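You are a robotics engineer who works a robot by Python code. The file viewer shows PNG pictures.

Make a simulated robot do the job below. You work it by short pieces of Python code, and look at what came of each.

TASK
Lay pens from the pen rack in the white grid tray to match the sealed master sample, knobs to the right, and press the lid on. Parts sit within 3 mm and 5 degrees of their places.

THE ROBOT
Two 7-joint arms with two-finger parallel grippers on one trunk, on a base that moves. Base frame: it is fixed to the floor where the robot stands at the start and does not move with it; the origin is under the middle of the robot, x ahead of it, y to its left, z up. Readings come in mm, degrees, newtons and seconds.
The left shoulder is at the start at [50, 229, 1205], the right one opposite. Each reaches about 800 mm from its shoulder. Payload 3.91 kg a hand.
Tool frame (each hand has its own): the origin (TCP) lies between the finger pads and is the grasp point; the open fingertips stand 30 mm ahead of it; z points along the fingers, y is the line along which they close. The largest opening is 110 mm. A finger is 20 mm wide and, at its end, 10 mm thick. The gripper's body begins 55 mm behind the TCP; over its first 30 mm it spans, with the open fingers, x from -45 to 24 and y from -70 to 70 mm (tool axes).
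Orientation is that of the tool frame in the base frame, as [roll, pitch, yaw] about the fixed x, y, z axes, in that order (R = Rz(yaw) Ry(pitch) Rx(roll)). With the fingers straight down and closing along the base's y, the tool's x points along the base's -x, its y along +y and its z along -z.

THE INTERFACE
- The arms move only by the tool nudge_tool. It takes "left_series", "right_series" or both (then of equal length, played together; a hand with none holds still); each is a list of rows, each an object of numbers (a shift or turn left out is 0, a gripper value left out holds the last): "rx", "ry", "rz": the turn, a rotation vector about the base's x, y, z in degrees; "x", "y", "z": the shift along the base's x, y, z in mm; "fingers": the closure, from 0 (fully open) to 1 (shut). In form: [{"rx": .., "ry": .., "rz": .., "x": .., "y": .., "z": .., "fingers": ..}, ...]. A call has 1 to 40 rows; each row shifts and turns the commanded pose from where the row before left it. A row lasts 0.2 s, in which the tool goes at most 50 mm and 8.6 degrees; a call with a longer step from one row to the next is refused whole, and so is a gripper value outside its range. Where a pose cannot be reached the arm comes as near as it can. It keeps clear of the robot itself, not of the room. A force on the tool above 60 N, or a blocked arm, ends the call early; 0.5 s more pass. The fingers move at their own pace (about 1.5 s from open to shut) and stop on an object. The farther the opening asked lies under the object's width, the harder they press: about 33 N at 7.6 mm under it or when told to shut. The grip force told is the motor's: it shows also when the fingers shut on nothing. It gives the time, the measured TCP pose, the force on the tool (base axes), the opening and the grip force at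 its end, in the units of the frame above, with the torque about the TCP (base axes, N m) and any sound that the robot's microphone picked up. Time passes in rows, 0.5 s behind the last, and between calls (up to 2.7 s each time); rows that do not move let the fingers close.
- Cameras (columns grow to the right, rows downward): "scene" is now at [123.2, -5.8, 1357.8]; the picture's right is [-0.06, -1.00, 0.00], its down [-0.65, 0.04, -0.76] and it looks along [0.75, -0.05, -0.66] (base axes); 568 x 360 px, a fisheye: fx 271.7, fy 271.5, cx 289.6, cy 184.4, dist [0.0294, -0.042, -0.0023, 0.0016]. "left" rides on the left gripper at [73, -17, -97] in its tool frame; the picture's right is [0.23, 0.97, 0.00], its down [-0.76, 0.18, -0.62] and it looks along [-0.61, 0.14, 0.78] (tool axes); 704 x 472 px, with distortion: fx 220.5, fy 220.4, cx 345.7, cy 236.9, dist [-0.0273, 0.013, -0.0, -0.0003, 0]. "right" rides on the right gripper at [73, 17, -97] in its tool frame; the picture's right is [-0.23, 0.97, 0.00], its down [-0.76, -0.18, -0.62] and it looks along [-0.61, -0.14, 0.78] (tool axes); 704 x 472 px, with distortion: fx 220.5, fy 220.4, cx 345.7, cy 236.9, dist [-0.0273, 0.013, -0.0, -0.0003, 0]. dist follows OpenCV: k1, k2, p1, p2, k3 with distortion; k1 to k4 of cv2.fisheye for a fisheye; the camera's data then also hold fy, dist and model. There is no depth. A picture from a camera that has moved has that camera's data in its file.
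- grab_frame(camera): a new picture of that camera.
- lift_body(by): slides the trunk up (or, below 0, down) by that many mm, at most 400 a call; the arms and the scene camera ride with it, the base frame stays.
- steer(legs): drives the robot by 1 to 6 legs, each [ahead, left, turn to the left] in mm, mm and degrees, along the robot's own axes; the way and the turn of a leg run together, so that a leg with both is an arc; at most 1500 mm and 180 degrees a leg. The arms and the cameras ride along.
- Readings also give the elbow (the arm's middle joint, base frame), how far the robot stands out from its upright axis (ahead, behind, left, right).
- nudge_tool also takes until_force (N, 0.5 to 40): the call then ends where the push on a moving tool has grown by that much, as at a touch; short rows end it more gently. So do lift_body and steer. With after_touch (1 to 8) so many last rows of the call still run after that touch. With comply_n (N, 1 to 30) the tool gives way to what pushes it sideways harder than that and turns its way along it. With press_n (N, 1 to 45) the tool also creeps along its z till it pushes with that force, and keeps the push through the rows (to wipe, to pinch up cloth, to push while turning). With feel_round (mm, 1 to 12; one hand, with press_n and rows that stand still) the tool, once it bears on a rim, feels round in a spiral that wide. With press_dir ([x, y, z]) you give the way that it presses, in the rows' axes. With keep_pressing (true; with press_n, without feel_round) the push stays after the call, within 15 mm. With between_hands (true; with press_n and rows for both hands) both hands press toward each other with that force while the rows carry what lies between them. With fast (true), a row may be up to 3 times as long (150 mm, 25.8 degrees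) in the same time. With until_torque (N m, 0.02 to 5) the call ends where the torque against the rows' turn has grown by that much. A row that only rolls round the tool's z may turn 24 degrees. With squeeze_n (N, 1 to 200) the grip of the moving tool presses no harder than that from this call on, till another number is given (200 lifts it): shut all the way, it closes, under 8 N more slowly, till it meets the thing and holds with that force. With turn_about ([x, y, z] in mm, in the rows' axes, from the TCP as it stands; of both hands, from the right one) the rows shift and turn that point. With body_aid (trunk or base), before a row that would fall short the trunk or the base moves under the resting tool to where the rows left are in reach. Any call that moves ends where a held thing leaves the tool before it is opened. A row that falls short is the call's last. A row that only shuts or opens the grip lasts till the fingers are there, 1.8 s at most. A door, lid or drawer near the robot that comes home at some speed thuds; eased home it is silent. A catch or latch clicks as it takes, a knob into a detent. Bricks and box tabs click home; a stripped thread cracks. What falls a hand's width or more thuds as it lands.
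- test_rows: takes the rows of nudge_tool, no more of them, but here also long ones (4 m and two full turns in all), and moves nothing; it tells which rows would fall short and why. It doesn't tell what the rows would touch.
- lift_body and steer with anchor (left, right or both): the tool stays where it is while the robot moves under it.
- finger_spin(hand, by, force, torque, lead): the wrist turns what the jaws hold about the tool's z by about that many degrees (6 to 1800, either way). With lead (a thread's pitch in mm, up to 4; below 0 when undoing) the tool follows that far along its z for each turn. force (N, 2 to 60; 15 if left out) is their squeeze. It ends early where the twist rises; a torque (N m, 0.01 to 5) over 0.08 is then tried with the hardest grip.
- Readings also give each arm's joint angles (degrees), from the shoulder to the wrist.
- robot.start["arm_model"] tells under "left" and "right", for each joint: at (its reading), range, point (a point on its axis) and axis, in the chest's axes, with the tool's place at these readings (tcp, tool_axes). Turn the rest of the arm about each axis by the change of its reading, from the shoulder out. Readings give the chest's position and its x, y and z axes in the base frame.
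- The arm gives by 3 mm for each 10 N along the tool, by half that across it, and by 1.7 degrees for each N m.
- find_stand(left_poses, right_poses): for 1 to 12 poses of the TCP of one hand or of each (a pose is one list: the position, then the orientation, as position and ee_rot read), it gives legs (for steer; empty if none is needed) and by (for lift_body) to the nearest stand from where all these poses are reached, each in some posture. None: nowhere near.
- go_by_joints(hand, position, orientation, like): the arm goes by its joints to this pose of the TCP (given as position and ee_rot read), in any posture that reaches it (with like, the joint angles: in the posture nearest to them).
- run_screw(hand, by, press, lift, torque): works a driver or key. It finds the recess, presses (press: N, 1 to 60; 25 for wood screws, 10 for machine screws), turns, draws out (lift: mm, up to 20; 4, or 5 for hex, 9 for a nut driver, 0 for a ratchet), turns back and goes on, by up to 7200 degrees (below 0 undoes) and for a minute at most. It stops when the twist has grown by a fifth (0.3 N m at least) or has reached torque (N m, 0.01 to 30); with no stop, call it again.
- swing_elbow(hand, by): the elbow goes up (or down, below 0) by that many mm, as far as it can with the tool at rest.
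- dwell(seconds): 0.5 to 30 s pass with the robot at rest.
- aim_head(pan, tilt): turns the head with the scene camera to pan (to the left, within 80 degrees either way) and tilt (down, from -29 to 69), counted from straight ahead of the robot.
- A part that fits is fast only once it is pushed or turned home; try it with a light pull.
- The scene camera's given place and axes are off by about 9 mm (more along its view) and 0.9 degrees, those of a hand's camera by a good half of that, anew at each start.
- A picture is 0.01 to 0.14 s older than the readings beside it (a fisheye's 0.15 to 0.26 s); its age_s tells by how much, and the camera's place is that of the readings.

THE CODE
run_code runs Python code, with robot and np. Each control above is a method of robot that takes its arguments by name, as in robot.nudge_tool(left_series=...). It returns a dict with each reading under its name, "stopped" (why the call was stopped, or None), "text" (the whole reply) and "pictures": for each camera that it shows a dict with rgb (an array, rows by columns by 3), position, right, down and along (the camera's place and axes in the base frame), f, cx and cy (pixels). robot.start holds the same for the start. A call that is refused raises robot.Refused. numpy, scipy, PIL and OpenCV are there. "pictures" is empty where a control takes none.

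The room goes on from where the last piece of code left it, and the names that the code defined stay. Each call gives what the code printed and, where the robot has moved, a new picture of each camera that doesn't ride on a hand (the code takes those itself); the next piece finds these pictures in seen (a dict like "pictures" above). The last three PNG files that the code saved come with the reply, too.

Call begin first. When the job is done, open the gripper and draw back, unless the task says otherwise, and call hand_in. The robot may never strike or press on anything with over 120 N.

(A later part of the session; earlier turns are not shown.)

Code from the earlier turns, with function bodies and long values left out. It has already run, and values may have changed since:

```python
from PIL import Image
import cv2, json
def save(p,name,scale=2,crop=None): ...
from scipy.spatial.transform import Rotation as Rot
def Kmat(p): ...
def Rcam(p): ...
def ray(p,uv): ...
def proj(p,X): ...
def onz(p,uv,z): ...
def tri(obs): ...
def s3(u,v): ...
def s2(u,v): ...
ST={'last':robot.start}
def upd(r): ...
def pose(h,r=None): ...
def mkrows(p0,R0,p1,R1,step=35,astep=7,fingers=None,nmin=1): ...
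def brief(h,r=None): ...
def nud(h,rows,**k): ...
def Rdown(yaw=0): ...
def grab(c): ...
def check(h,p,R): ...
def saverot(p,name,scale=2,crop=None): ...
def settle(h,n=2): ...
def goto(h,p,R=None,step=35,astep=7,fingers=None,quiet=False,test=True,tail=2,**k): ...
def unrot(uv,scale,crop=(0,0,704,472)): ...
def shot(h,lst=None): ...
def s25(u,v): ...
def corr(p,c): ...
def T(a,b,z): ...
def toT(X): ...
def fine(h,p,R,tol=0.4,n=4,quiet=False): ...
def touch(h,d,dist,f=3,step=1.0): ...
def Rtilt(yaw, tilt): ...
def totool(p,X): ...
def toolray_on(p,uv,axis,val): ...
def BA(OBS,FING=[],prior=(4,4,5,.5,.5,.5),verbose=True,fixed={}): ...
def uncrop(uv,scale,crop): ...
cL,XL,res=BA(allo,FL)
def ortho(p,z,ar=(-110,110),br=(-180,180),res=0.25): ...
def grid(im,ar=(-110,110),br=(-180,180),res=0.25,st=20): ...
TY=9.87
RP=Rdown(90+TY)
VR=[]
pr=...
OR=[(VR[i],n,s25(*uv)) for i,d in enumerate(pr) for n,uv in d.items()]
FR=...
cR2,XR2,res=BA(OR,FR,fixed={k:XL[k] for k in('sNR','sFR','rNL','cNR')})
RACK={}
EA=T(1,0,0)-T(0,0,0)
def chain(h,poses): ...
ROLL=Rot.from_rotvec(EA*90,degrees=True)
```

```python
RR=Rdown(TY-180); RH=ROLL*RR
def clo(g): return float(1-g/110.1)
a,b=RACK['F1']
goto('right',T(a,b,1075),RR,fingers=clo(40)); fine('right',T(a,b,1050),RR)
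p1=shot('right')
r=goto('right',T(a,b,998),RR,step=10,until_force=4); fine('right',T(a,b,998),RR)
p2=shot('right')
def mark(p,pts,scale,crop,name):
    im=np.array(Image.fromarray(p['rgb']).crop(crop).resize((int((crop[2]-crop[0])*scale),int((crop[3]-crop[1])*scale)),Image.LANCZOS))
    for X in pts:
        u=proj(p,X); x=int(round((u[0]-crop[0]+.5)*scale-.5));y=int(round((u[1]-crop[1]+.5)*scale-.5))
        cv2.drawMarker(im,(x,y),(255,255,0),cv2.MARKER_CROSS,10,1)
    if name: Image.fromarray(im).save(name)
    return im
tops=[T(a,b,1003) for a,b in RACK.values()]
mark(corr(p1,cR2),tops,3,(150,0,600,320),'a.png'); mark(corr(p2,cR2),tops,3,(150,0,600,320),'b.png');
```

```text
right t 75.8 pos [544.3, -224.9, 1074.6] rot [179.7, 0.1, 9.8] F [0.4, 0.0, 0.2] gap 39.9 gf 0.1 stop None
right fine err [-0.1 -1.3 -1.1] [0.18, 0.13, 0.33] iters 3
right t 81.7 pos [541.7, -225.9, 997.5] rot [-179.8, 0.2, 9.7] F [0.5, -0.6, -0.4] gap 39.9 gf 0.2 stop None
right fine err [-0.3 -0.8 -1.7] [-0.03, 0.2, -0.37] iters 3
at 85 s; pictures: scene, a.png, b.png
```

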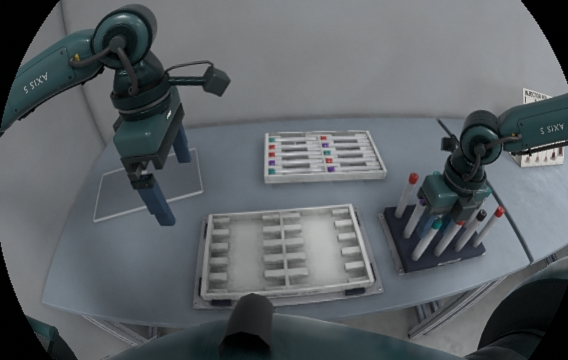

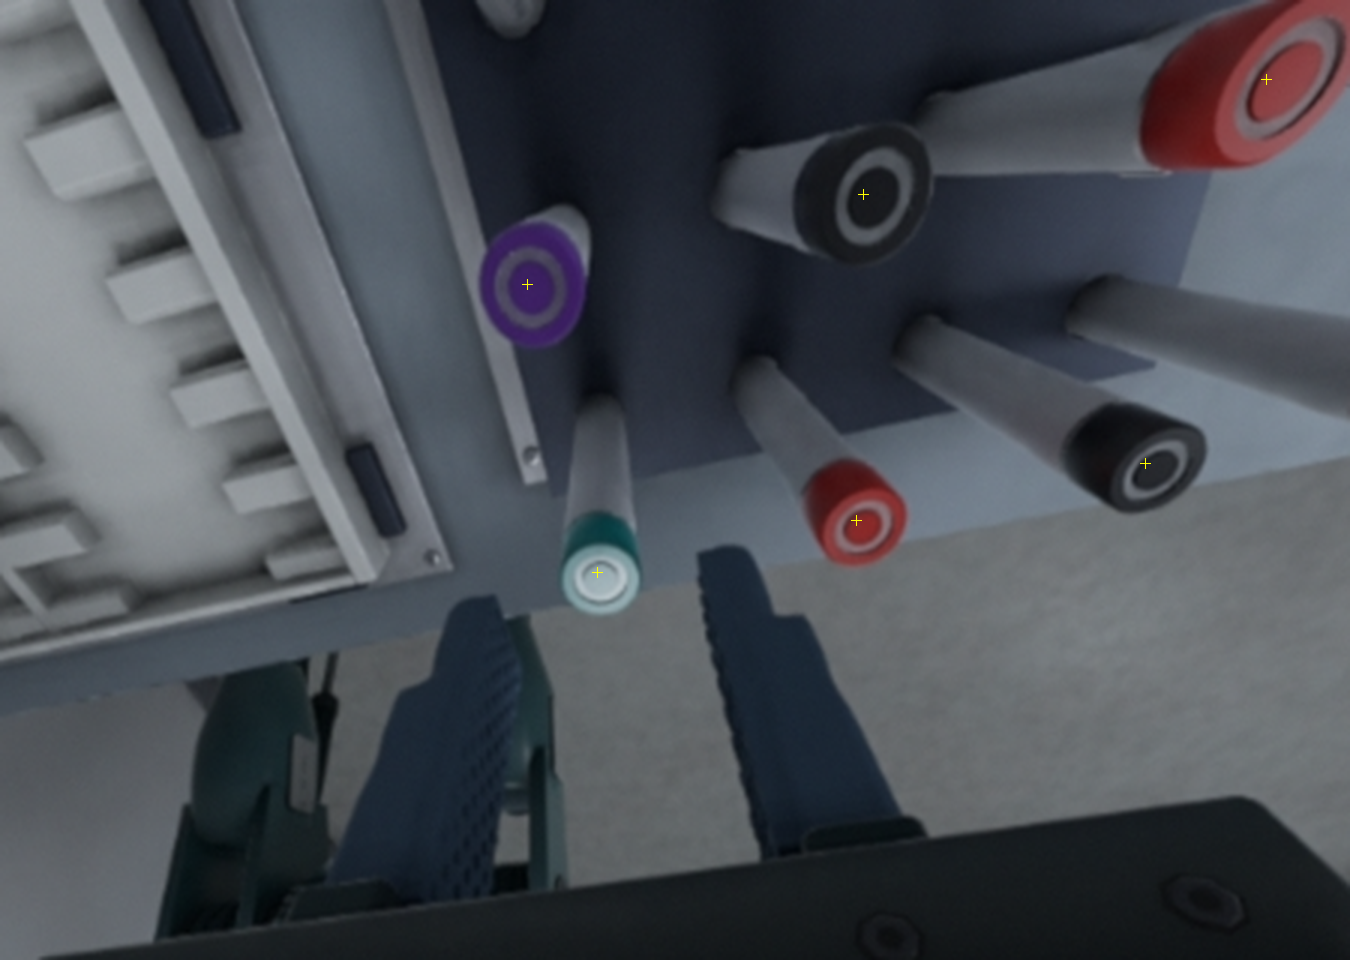

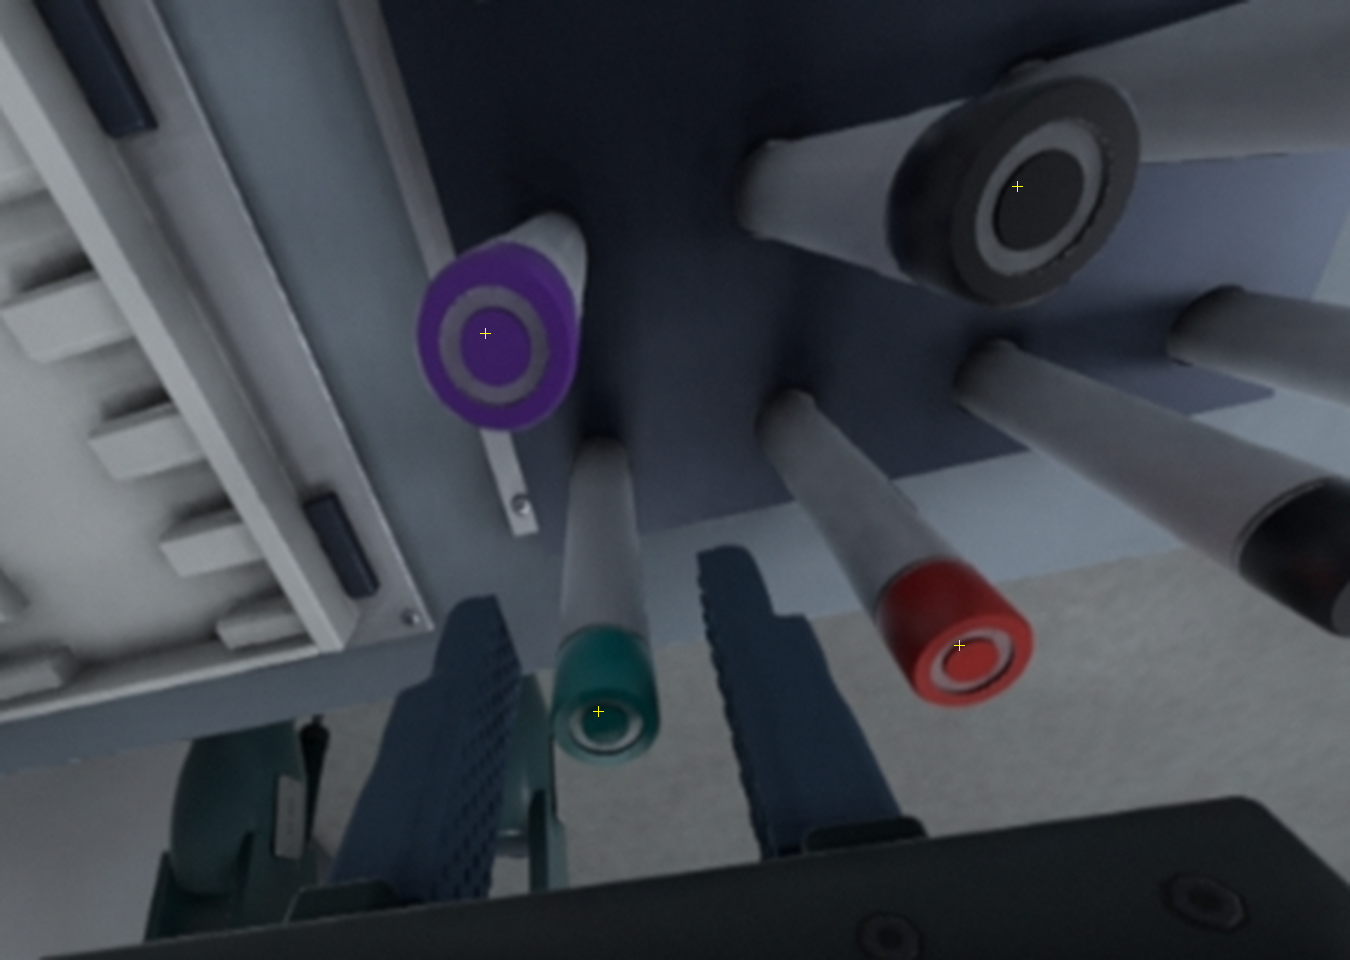

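```python
cc=(150,0)
OR2=[(p1,n,uncrop(uv,3,cc)) for n,uv in dict(M1=(531,288),M2=(875,195),M3=(1286,81),F1=(601,580),F2=(863,525),F3=(1156,468),rNL=(532,457),sNR=(432,557)).items()]
OR2+=[(p2,n,uncrop(uv,3,cc)) for n,uv in dict(M1=(495,345),M2=(1040,198),F1=(606,723),F2=(971,659),rNL=(521,505),sNR=(411,618)).items()]
ORa=[o for o in OR+OR2 if o[1]!='M4']
cR,XR,res=BA(ORa,FR,fixed={k:XL[k] for k in('sNR','sFR','rNL','cNR')})
def show(r,h): print(r['t'],r[h+'_position'],r[h+'_ee_rot'],r['chest position'])
show(ST['last'],'right')
for dz in (1,1,0,0,-1):
    r=nud('right',[dict(z=dz)]+[dict(x=0)]*2); show(r,'right'); r=upd(robot.dwell(seconds=0.5)); show(r,'right')
```

```text
c [-2.13, 0.47, 5.7, -0.31, -0.32, -0.47] hw,dg [9.7 1.6] sd [0.31, 0.27, 0.49, 0.08, 0.09, 0.1] rms 0.7339925113019347 max 2.878433176587237
fing res [ 0.3 -0.1  0.5  0.1  0.3  0.4  0.2  0.2]
B1 [ 657.4 -205.2 1003.4] [  58.3 -271.7 1003.4]
B2 [ 667.3 -262.8 1004.3] [  58.2 -330.1 1004.3]
B3 [ 677.6 -320.2 1003.6] [  58.5 -388.5 1003.6]
B4 [ 688.8 -378.7 1002.1] [  59.5 -448.  1002.1]
F1 [ 541.9 -225.9 1005.7] [ -59.  -272.2 1005.7]
F2 [ 552.3 -283.1 1006.1] [ -58.6 -330.5 1006.1]
F3 [ 562.5 -340.5 1005.5] [ -58.3 -388.7 1005.5]
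F4 [ 572.6 -399.  1002.5] [ -58.5 -448.1 1002.5]
M1 [ 599.2 -215.7 1005.1] [  -0.8 -272.1 1005.1]
M2 [ 609.4 -273.3 1005.9] [  -0.6 -330.6 1005.9]
M3 [ 619.8 -330.  1006.9] [  -0.1 -388.2 1006.9]
cNR [ 482.7 -126.8  883.6] [-100.4 -164.5  883.6]
rFL [ 662.3 -174.1  858.9] [  68.5 -241.9  858.9]
rNL [ 522.6 -196.6  856.8] [ -73.  -240.1  856.8]
sFR [ 687.9 -109.8  856.1] [ 104.8 -182.9  856.1]
sNR [ 478.  -145.4  856.3] [-108.2 -182.1  856.3]
85.0 [541.7, -225.9, 996.4] [-180.0, 0.2, 9.5] [152.3, 6.1, 1201.5]
85.7 [541.8, -225.7, 999.0] [-180.0, 0.2, 9.5] [152.3, 6.1, 1201.5]
86.2 [541.8, -225.7, 999.0] [-180.0, 0.2, 9.5] [152.3, 6.1, 1201.5]
86.9 [542.8, -225.3, 1000.3] [-180.0, 0.1, 9.5] [152.3, 6.1, 1201.5]
87.4 [542.8, -225.3, 1000.2] [-180.0, 0.2, 9.5] [152.3, 6.1, 1201.5]
88.1 [542.8, -225.3, 1000.2] [-180.0, 0.2, 9.5] [152.3, 6.1, 1201.5]
88.6 [542.8, -225.3, 1000.2] [-180.0, 0.2, 9.5] [152.3, 6.1, 1201.5]
89.3 [542.8, -225.3, 1000.2] [-180.0, 0.2, 9.5] [152.3, 6.1, 1201.5]
89.8 [542.8, -225.3, 1000.2] [-180.0, 0.2, 9.5] [152.3, 6.1, 1201.5]
90.5 [543.0, -225.1, 999.1] [-180.0, 0.2, 9.5] [152.3, 6.1, 1201.5]
91.0 [543.0, -225.0, 999.1] [-180.0, 0.2, 9.5] [152.3, 6.1, 1201.5]
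at 91 s; pictures: scene
```

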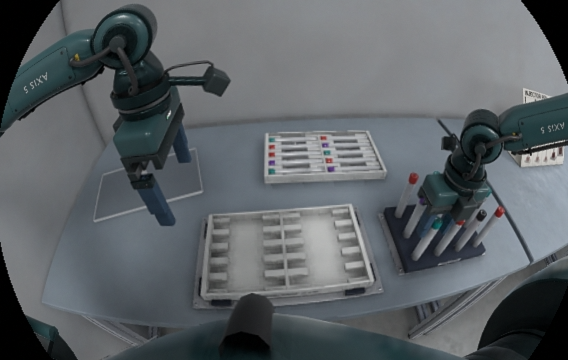

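```python
def ringc(p,uv0,rad):
    # centroid of purple knob
    im=p['rgb'].astype(float); u0,v0=map(int,uv0)
    sub=im[v0-rad:v0+rad,u0-rad:u0+rad]; w=np.clip((sub[...,2]-sub[...,1]-25)/15,0,1)
    from scipy import ndimage as ni
    m=ni.binary_fill_holes(w>0.5); w=np.maximum(w,ni.binary_erosion(m,iterations=2))
    vv,uu=np.mgrid[:w.shape[0],:w.shape[1]]
    return np.array([(w*uu).sum()/w.sum()+u0-rad,(w*vv).sum()/w.sum()+v0-rad])
cmd=np.zeros(3); out=[]
for d in ([0,0,0],[1,0,0],[-1,0,0],[0,1,0],[0,-1,0],[-2,0,0],[2,0,0],[0,-2,0],[0,2,0],[0,0,2],[0,0,-2]):
    r=nud('right',[dict(x=d[0],y=d[1],z=d[2])]+[dict(x=0)]*2); cmd+=d
    p=shot('right'); q=corr(p,cR); uv=ringc(p,(316,112),45); X=onz(q,uv,1002)
    if not out: q0=q; t0=p['tool'][0]; X0=X
    out.append(1)
    Xfix=onz(q0,uv,1002-cmd[2])
    print(cmd,'read',p['tool'][0]-t0,np.round((p['tool'][1]*q0['tool'][1].inv()).as_rotvec(degrees=True),2).tolist(),'| knob by readings',(X-X0)[:2],' knob by commands',(Xfix+cmd-X0)[:2],ST['last']['chest position'])
```

```text
[0. 0. 0.] read [0. 0. 0.] [0.0, 0.0, 0.0] | knob by readings [0. 0.]  knob by commands [0. 0.] [152.3, 6.1, 1201.5]
[1. 0. 0.] read [0. 0. 0.] [0.0, 0.0, 0.0] | knob by readings [-0.  0.]  knob by commands [1. 0.] [152.3, 6.1, 1201.5]
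[0. 0. 0.] read [-1.3 -0.7  0.1] [0.0, 0.0, 0.0] | knob by readings [-0.5 -0.4]  knob by commands [1.  0.1] [152.3, 6.1, 1201.5]
[0. 1. 0.] read [-0.9  1.4 -0.5] [0.0, 0.0, 0.0] | knob by readings [-0.4  0.4]  knob by commands [1.1 0.1] [152.3, 6.1, 1201.5]
[0. 0. 0.] read [-0.5 -0.4 -0.6] [0.0, 0.0, 0.0] | knob by readings [-0.6  0.9]  knob by commands [0. 0.] [152.3, 6.1, 1201.5]
[-2.  0.  0.] read [-1.7  0.4 -0.5] [0.0, 0.0, 0.0] | knob by readings [-1.3  0. ]  knob by commands [-0.   0.2] [152.3, 6.1, 1201.5]
[0. 0. 0.] read [ 0.2 -0.5  0.9] [0.0, 0.0, 0.0] | knob by readings [-0.8  0.4]  knob by commands [0. 0.] [152.3, 6.1, 1201.5]
[ 0. -2.  0.] read [-0.3 -1.9  0. ] [0.02, -0.1, -0.0] | knob by readings [-0.5  0.2]  knob by commands [-0.  -0.5] [152.3, 6.1, 1201.5]
[0. 0. 0.] read [ 0.  -0.6 -1.4] [0.0, 0.0, 0.0] | knob by readings [0.2 0.3]  knob by commands [0. 0.] [152.3, 6.1, 1201.5]
[0. 0. 2.] read [ 0.1 -0.6  0.8] [0.0, 0.0, 0.0] | knob by readings [-0.5  0.1]  knob by commands [-0.1  0.2] [152.3, 6.1, 1201.5]
[0. 0. 0.] read [-1.1 -0.3  0.3] [0.0, 0.0, 0.0] | knob by readings [-0.7  0.7]  knob by commands [1.  0.2] [152.3, 6.1, 1201.5]
at 104 s; pictures: scene
```

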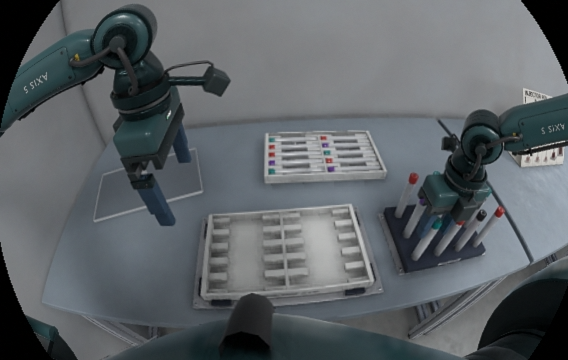

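```python
def read(h,r=None):
    r=r or ST['last']
    return np.array(r[h+'_position'],float),Rot.from_euler('xyz',r[h+'_ee_rot'],degrees=True)
EST={h:list(read(h)) for h in('left','right')}
EST['right'][0]=np.array([542.5,-225.4,998.9])
def pose(h,r=None):
    return EST[h][0].copy(),EST[h][1]
def nud(h,rows,gain=0.35,**k):
    r=upd(robot.nudge_tool(**{h+'_series':rows},**k))
    p,R=EST[h]; moved=False
    for w in rows:
        d=np.array([w.get(a,0) for a in 'xyz']); rv=np.array([w.get('r'+a,0) for a in 'xyz'])
        moved|=bool(np.any(d) or np.any(rv))
        p=p+d; R=Rot.from_rotvec(rv,degrees=True)*R
    pm,Rm=read(h,r)
    last=rows[-1]; still=not any(last.get(a,0) for a in('x','y','z','rx','ry','rz'))
    if r['stopped'] or any(a in k for a in('press_n','comply_n','turn_about')) or (still and np.linalg.norm(pm-p)>5):
        EST[h]=[pm,Rm]
    else:
        g=gain if (moved and still) else 0
        EST[h]=[p+g*(pm-p),Rot.from_rotvec(g*(Rm*R.inv()).as_rotvec())*R]
    return r
def grip(h,gap=None,sq=None,n=1):
    k={} if sq is None else dict(squeeze_n=sq)
    f=1.0 if gap is None else clo(gap)
    r=nud(h,[dict(fingers=f)]+[dict(x=0.)]*n,**k); brief(h); return r
for k,(a,b) in list(RACK.items()): RACK[k]=(a-0.2,b-0.2)
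a,b=RACK['F1']
goto('right',T(a,b,999),RR)
r=grip('right',sq=15,n=3); print(r['right_mean force'] if 'right_mean force' in r else '',r['right_wrist_torque'])
pg=shot('right')
r=goto('right',T(a,b,1045),RR,step=4,until_force=8)
r=goto('right',T(a,b,1100),RR,step=15); 
ph=shot('right'); print(ST['last']['right_mean force'])
mark(corr(pg,cR),[],3,(150,0,600,320),'a.png'); mark(corr(ph,cR),[],3,(150,0,600,320),'b.png');
```

```text
right t 104.9 pos [541.0, -224.6, 998.7] rot [-179.9, -0.5, 10.1] F [0.7, 0.3, -0.2] gap 39.9 gf 0.0 stop None
right t 107.1 pos [541.1, -224.7, 998.7] rot [180.0, -0.5, 10.1] F [-0.2, 0.6, 0.3] gap 18.3 gf 12.8 stop None
[0.05, -0.04, -0.06] [0.0, -0.03, 0.02]
right t 110.6 pos [540.3, -225.2, 1045.1] rot [180.0, -0.5, 10.0] F [-0.1, -0.3, -0.6] gap 17.9 gf 12.6 stop None
right t 111.9 pos [540.6, -226.4, 1101.2] rot [-180.0, 0.0, 9.6] F [0.3, -0.3, -1.0] gap 17.9 gf 12.7 stop None
[-0.25, -0.09, -0.23]
at 112 s; pictures: scene, a.png, b.png
```

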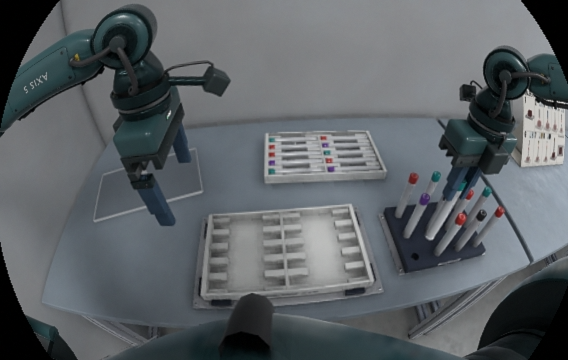

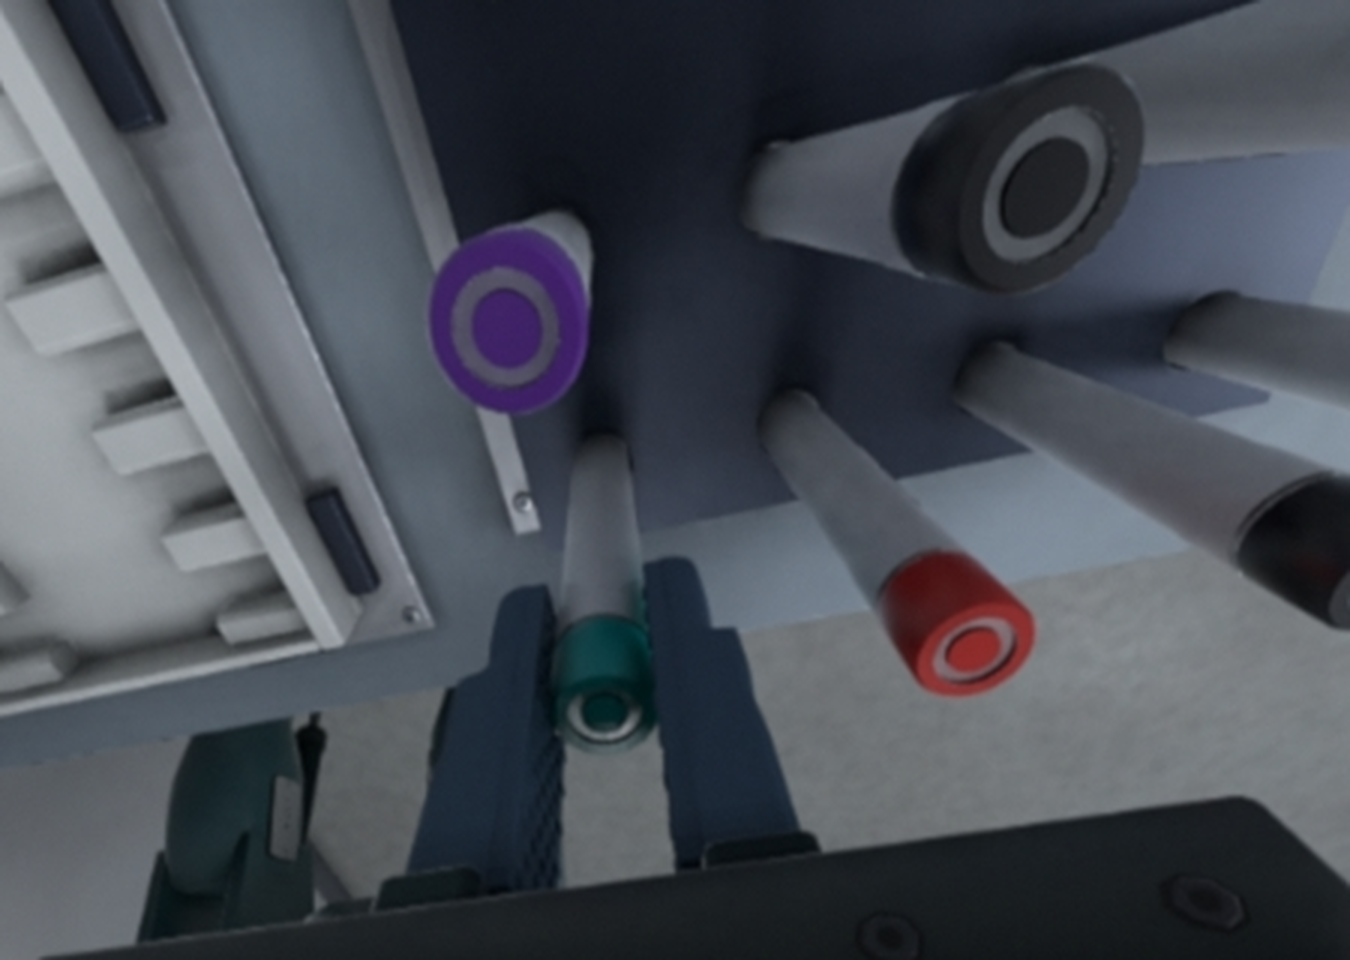

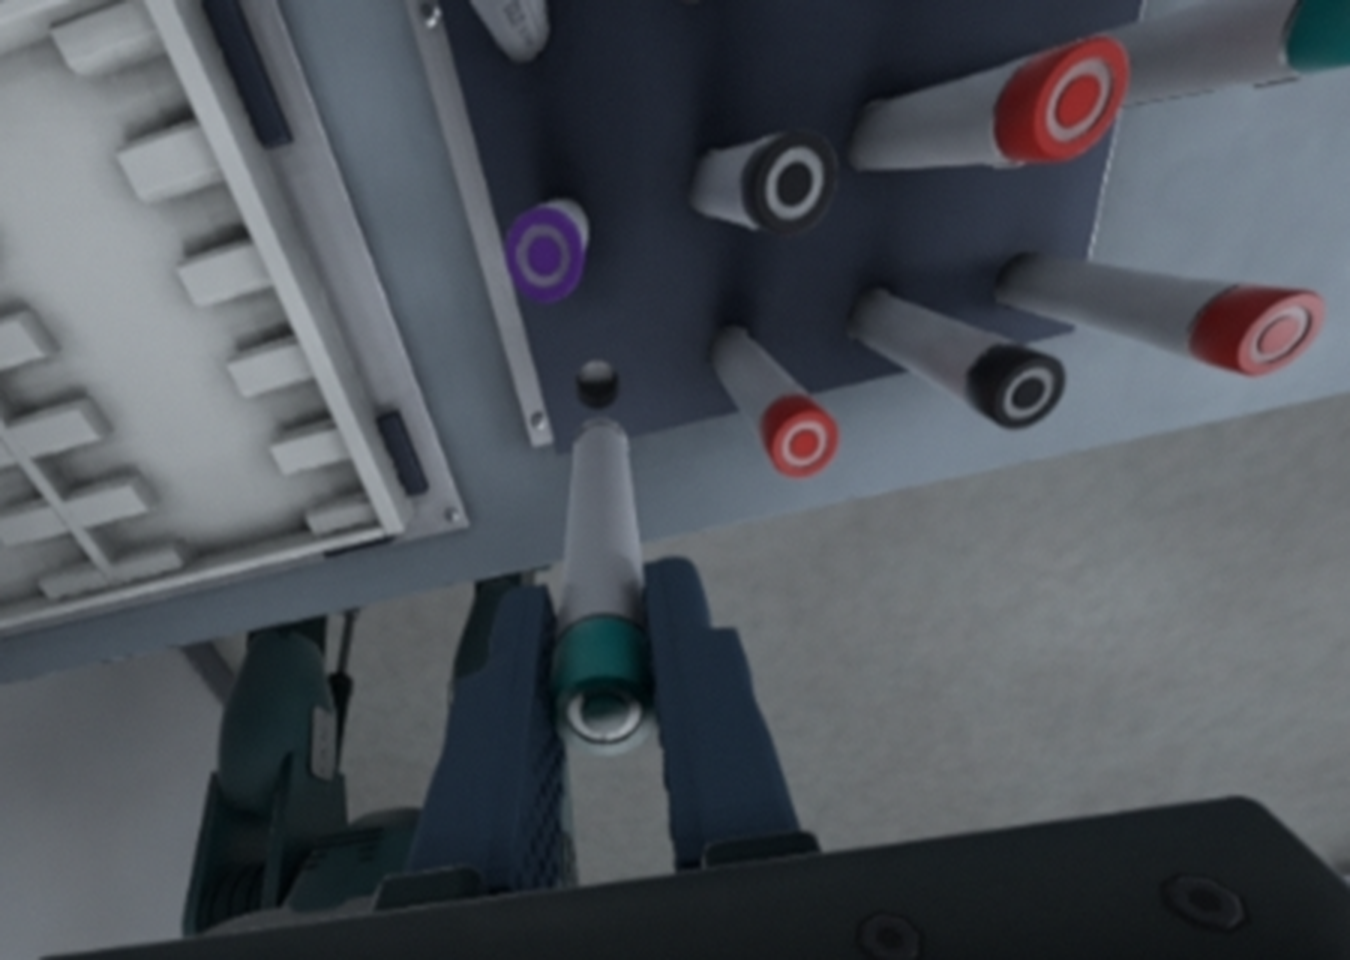

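```python
HA,HB,HZ=-20,-90,1130
goto('left',T(HA,120,1215),RP,fingers=clo(40))
goto('right',T(a,b,1175),RR,step=25)
goto('right',T(HA,HB,HZ),RH,step=25,astep=6)
print(ST['last']['right_joint angles'],ST['last']['right_elbow'])
goto('left',T(HA,-22,1215),RP,step=25)
print(ST['last']['left_joint angles'],ST['last']['left_elbow'])
pl=shot('left'); pr_=shot('right')
save(pl,'a.png',2.5,crop=(0,0,704,330)); save(pr_,'b.png',2.5,crop=(0,0,704,330))
```

```text
left t 113.8 pos [512.0, 164.6, 1214.6] rot [-179.9, 0.3, -80.1] F [0.2, 0.6, 1.1] gap 39.6 gf 0.1 stop None
right t 114.9 pos [540.7, -225.6, 1175.8] rot [-180.0, -0.1, 10.0] F [0.0, -0.4, -0.1] gap 17.9 gf 12.7 stop None
right t 118.5 pos [550.4, -39.7, 1130.2] rot [-89.9, -0.3, 9.5] F [-0.2, -0.5, 0.5] gap 18.0 gf 12.0 stop None
[-66.5, 115.4, 48.1, 118.1, 24.2, 44.7, -33.3] [426.6, -457.7, 1245.2]
left t 120.2 pos [537.4, 26.1, 1215.5] rot [-179.9, 0.3, -80.0] F [-0.5, 0.3, -0.4] gap 39.6 gf 0.0 stop None
[119.1, 6.4, -87.8, 85.4, -61.6, 97.4, -8.6] [425.1, 304.2, 1358.3]
at 121 s; pictures: scene, a.png, b.png
```

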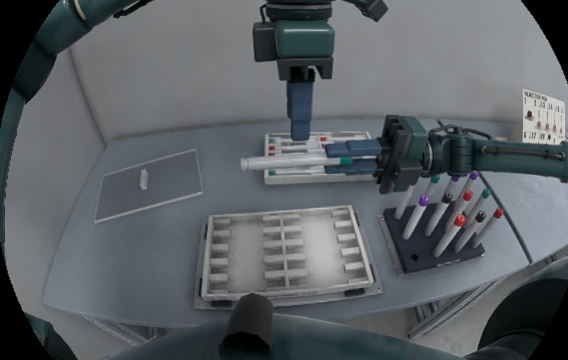

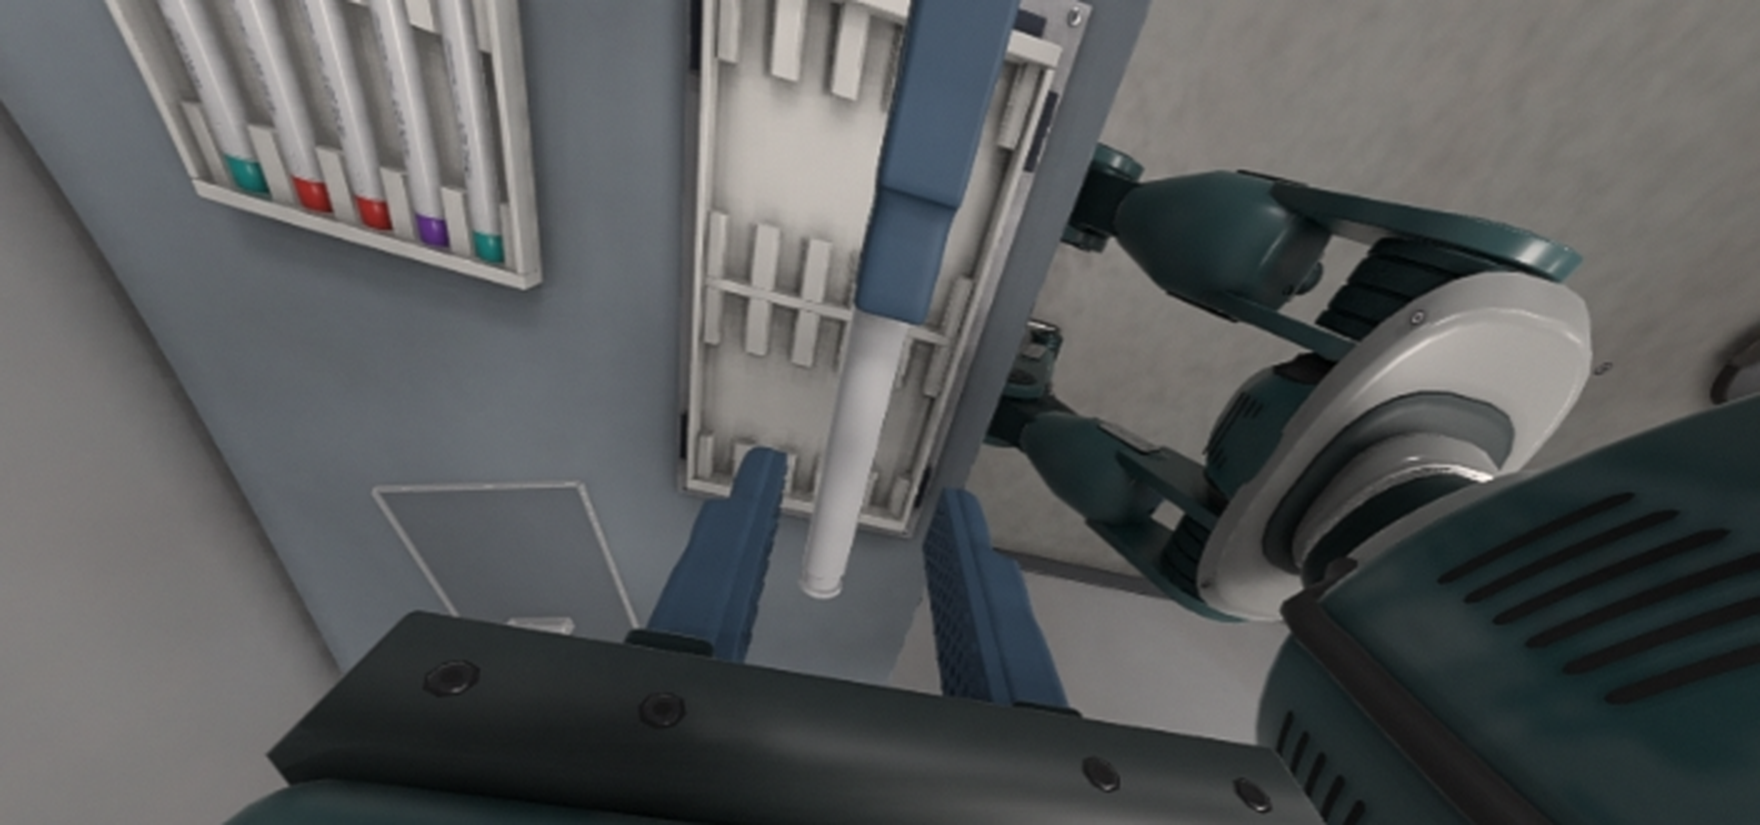

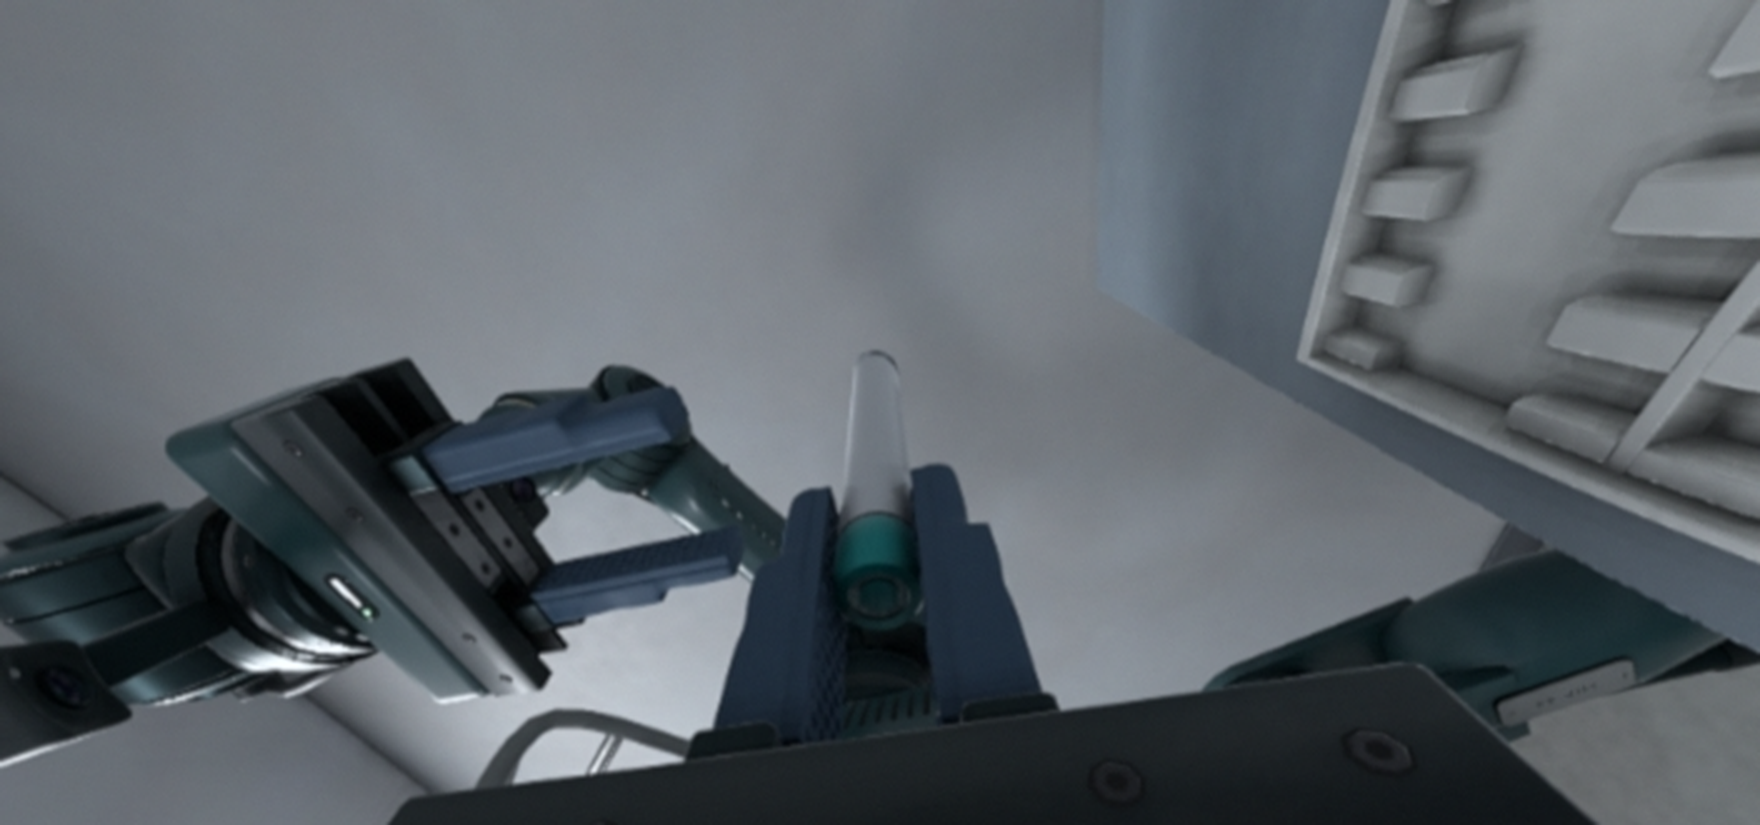

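```python
PL,PRAD=148.0,9.3
def drawpen(im,p,A,B,scale,crop,col=(255,255,0),rad=PRAD):
    ax=(B-A)/np.linalg.norm(B-A)
    def px(X):
        u=proj(p,X).reshape(-1,2); return np.round(((u-np.array(crop[:2])+.5)*scale-.5)*16).astype(np.int32)
    n=np.cross(ax,p['position']-A);n/=np.linalg.norm(n); m=np.cross(ax,n)
    s=np.linspace(0,1,15)[:,None]
    for sg in(1,-1):
        for X in A+(B-A)*s+sg*rad*n:
            cv2.circle(im,tuple(int(v) for v in px(X)[0]),16,col,-1,cv2.LINE_AA,4)
    th=np.linspace(0,2*np.pi,24)[:,None]
    for E in(A,B):
        for X in E+rad*(np.cos(th)*n+np.sin(th)*m): cv2.circle(im,tuple(int(v) for v in px(X)[0]),12,col,-1,cv2.LINE_AA,4)
    return im
def penR():
    t,R=pose('right'); return t+R.apply([0,0,-6]),t+R.apply([0,0,-6+PL])
r=goto('left',T(HA,-22,HZ+24),RP,step=10,until_force=4)
pl2=shot('left'); pr2=shot('right')
cr=(250,0,480,290)
im1=drawpen(mark(corr(pl,cL),[],4,cr,None),corr(pl,cL),*penR(),4,cr)
im2=drawpen(mark(corr(pl2,cL),[],4,cr,None),corr(pl2,cL),*penR(),4,cr)
Image.fromarray(np.hstack([im1,im2])).save('a.png')
cr=(230,110,430,290)
Image.fromarray(drawpen(mark(corr(pr2,cR),[],5,cr,None),corr(pr2,cR),*penR(),5,cr)).save('b.png')
```

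```text
left t 124.2 pos [536.8, 28.3, 1154.1] rot [-179.9, 0.3, -80.1] F [-0.1, 0.2, 0.2] gap 39.6 gf 0.0 stop None
at 125 s; pictures: scene, a.png, b.png
```

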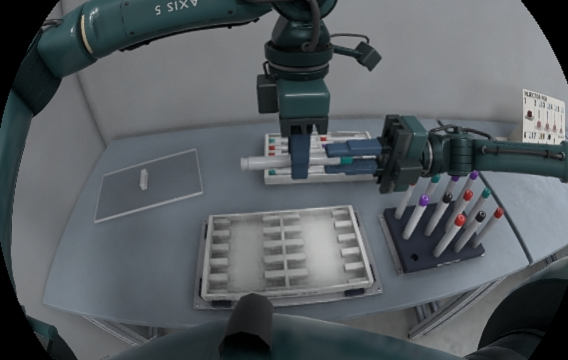

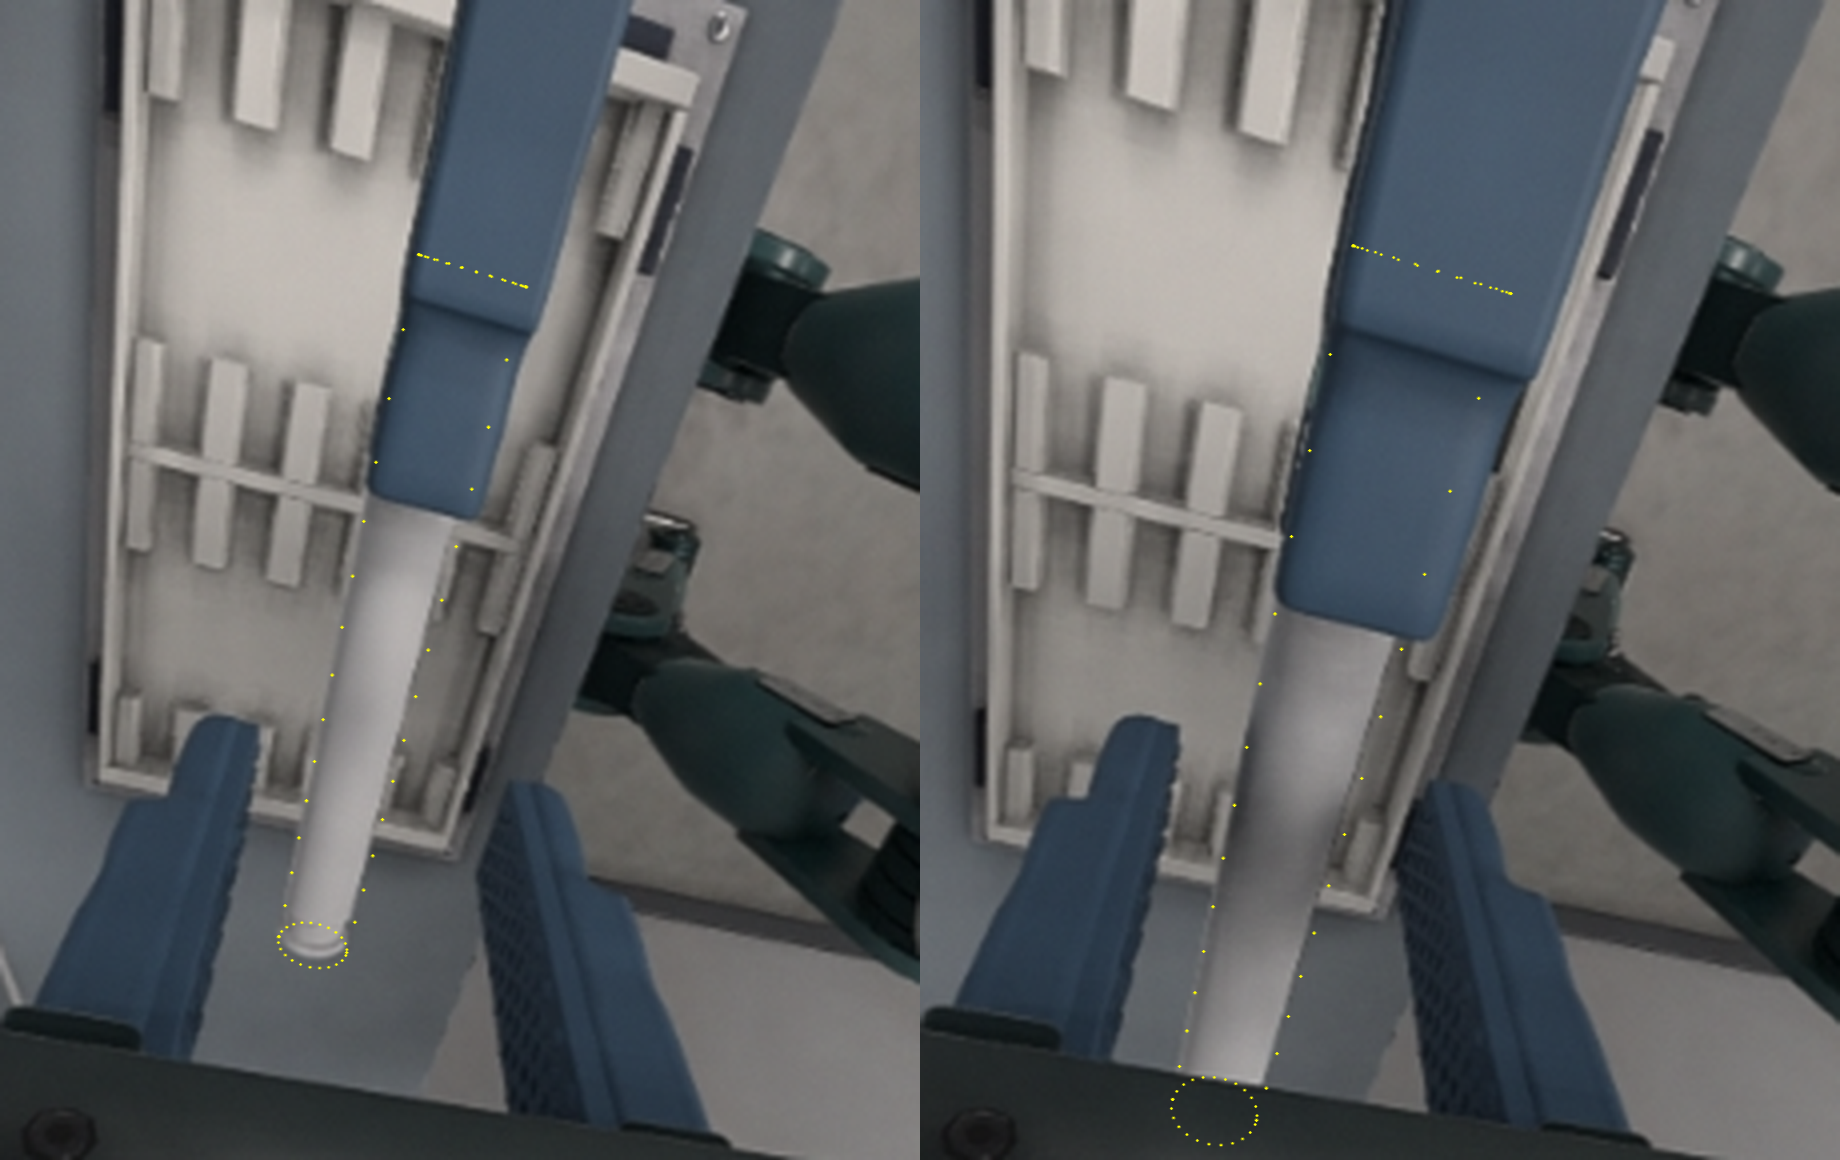

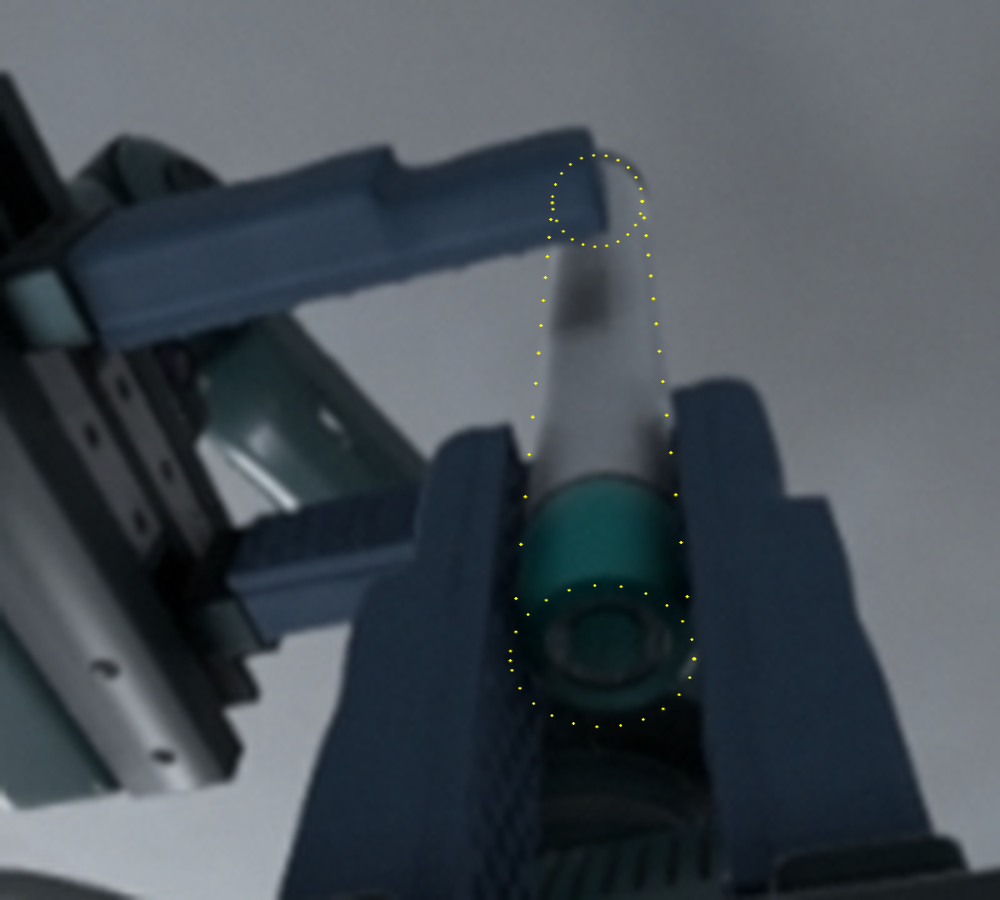

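```python
r=grip('left',sq=22,n=3); print(r['left_mean force'],r['right_force'],r['left_wrist_torque'])
A,B=penR()
r=grip('right',gap=40,n=1); brief('left')
goto('right',T(HA,HB-70,HZ),RH,step=15)
pl3=shot('left'); pr3=shot('right')
cr=(250,0,480,290)
im1=drawpen(mark(corr(pl3,cL),[],4,cr,None),corr(pl3,cL),A,B,4,cr)
Image.fromarray(im1).save('a.png')
cr=(230,60,430,240)
Image.fromarray(drawpen(mark(corr(pr3,cR),[],5,cr,None),corr(pr3,cR),A,B,5,cr)).save('b.png')
print(totool(pl3,A),totool(pl3,B))
```

```text
left t 127.0 pos [537.8, 26.8, 1153.6] rot [-179.9, 0.2, -79.8] F [1.9, 1.9, 0.7] gap 17.5 gf 19.6 stop None
[0.99, 0.71, 0.28] [-1.6, -1.9, 0.2] [-0.02, -0.02, 0.06]
right t 127.8 pos [550.0, -40.0, 1129.9] rot [-90.1, 0.0, 9.4] F [0.6, 0.6, 0.1] gap 40.3 gf 0.1 stop None
left t 127.8 pos [538.1, 27.3, 1152.6] rot [-179.9, 0.2, -79.9] F [-0.6, 0.7, 0.5] gap 17.5 gf 19.3 stop None
right t 129.3 pos [560.6, -108.2, 1130.6] rot [-90.1, -0.1, 9.9] F [0.5, 0.3, 0.3] gap 40.3 gf 0.0 stop None
[74.5 -0.6 23.8] [-73.5  -0.9  24. ]
at 130 s; pictures: scene, a.png, b.png
```

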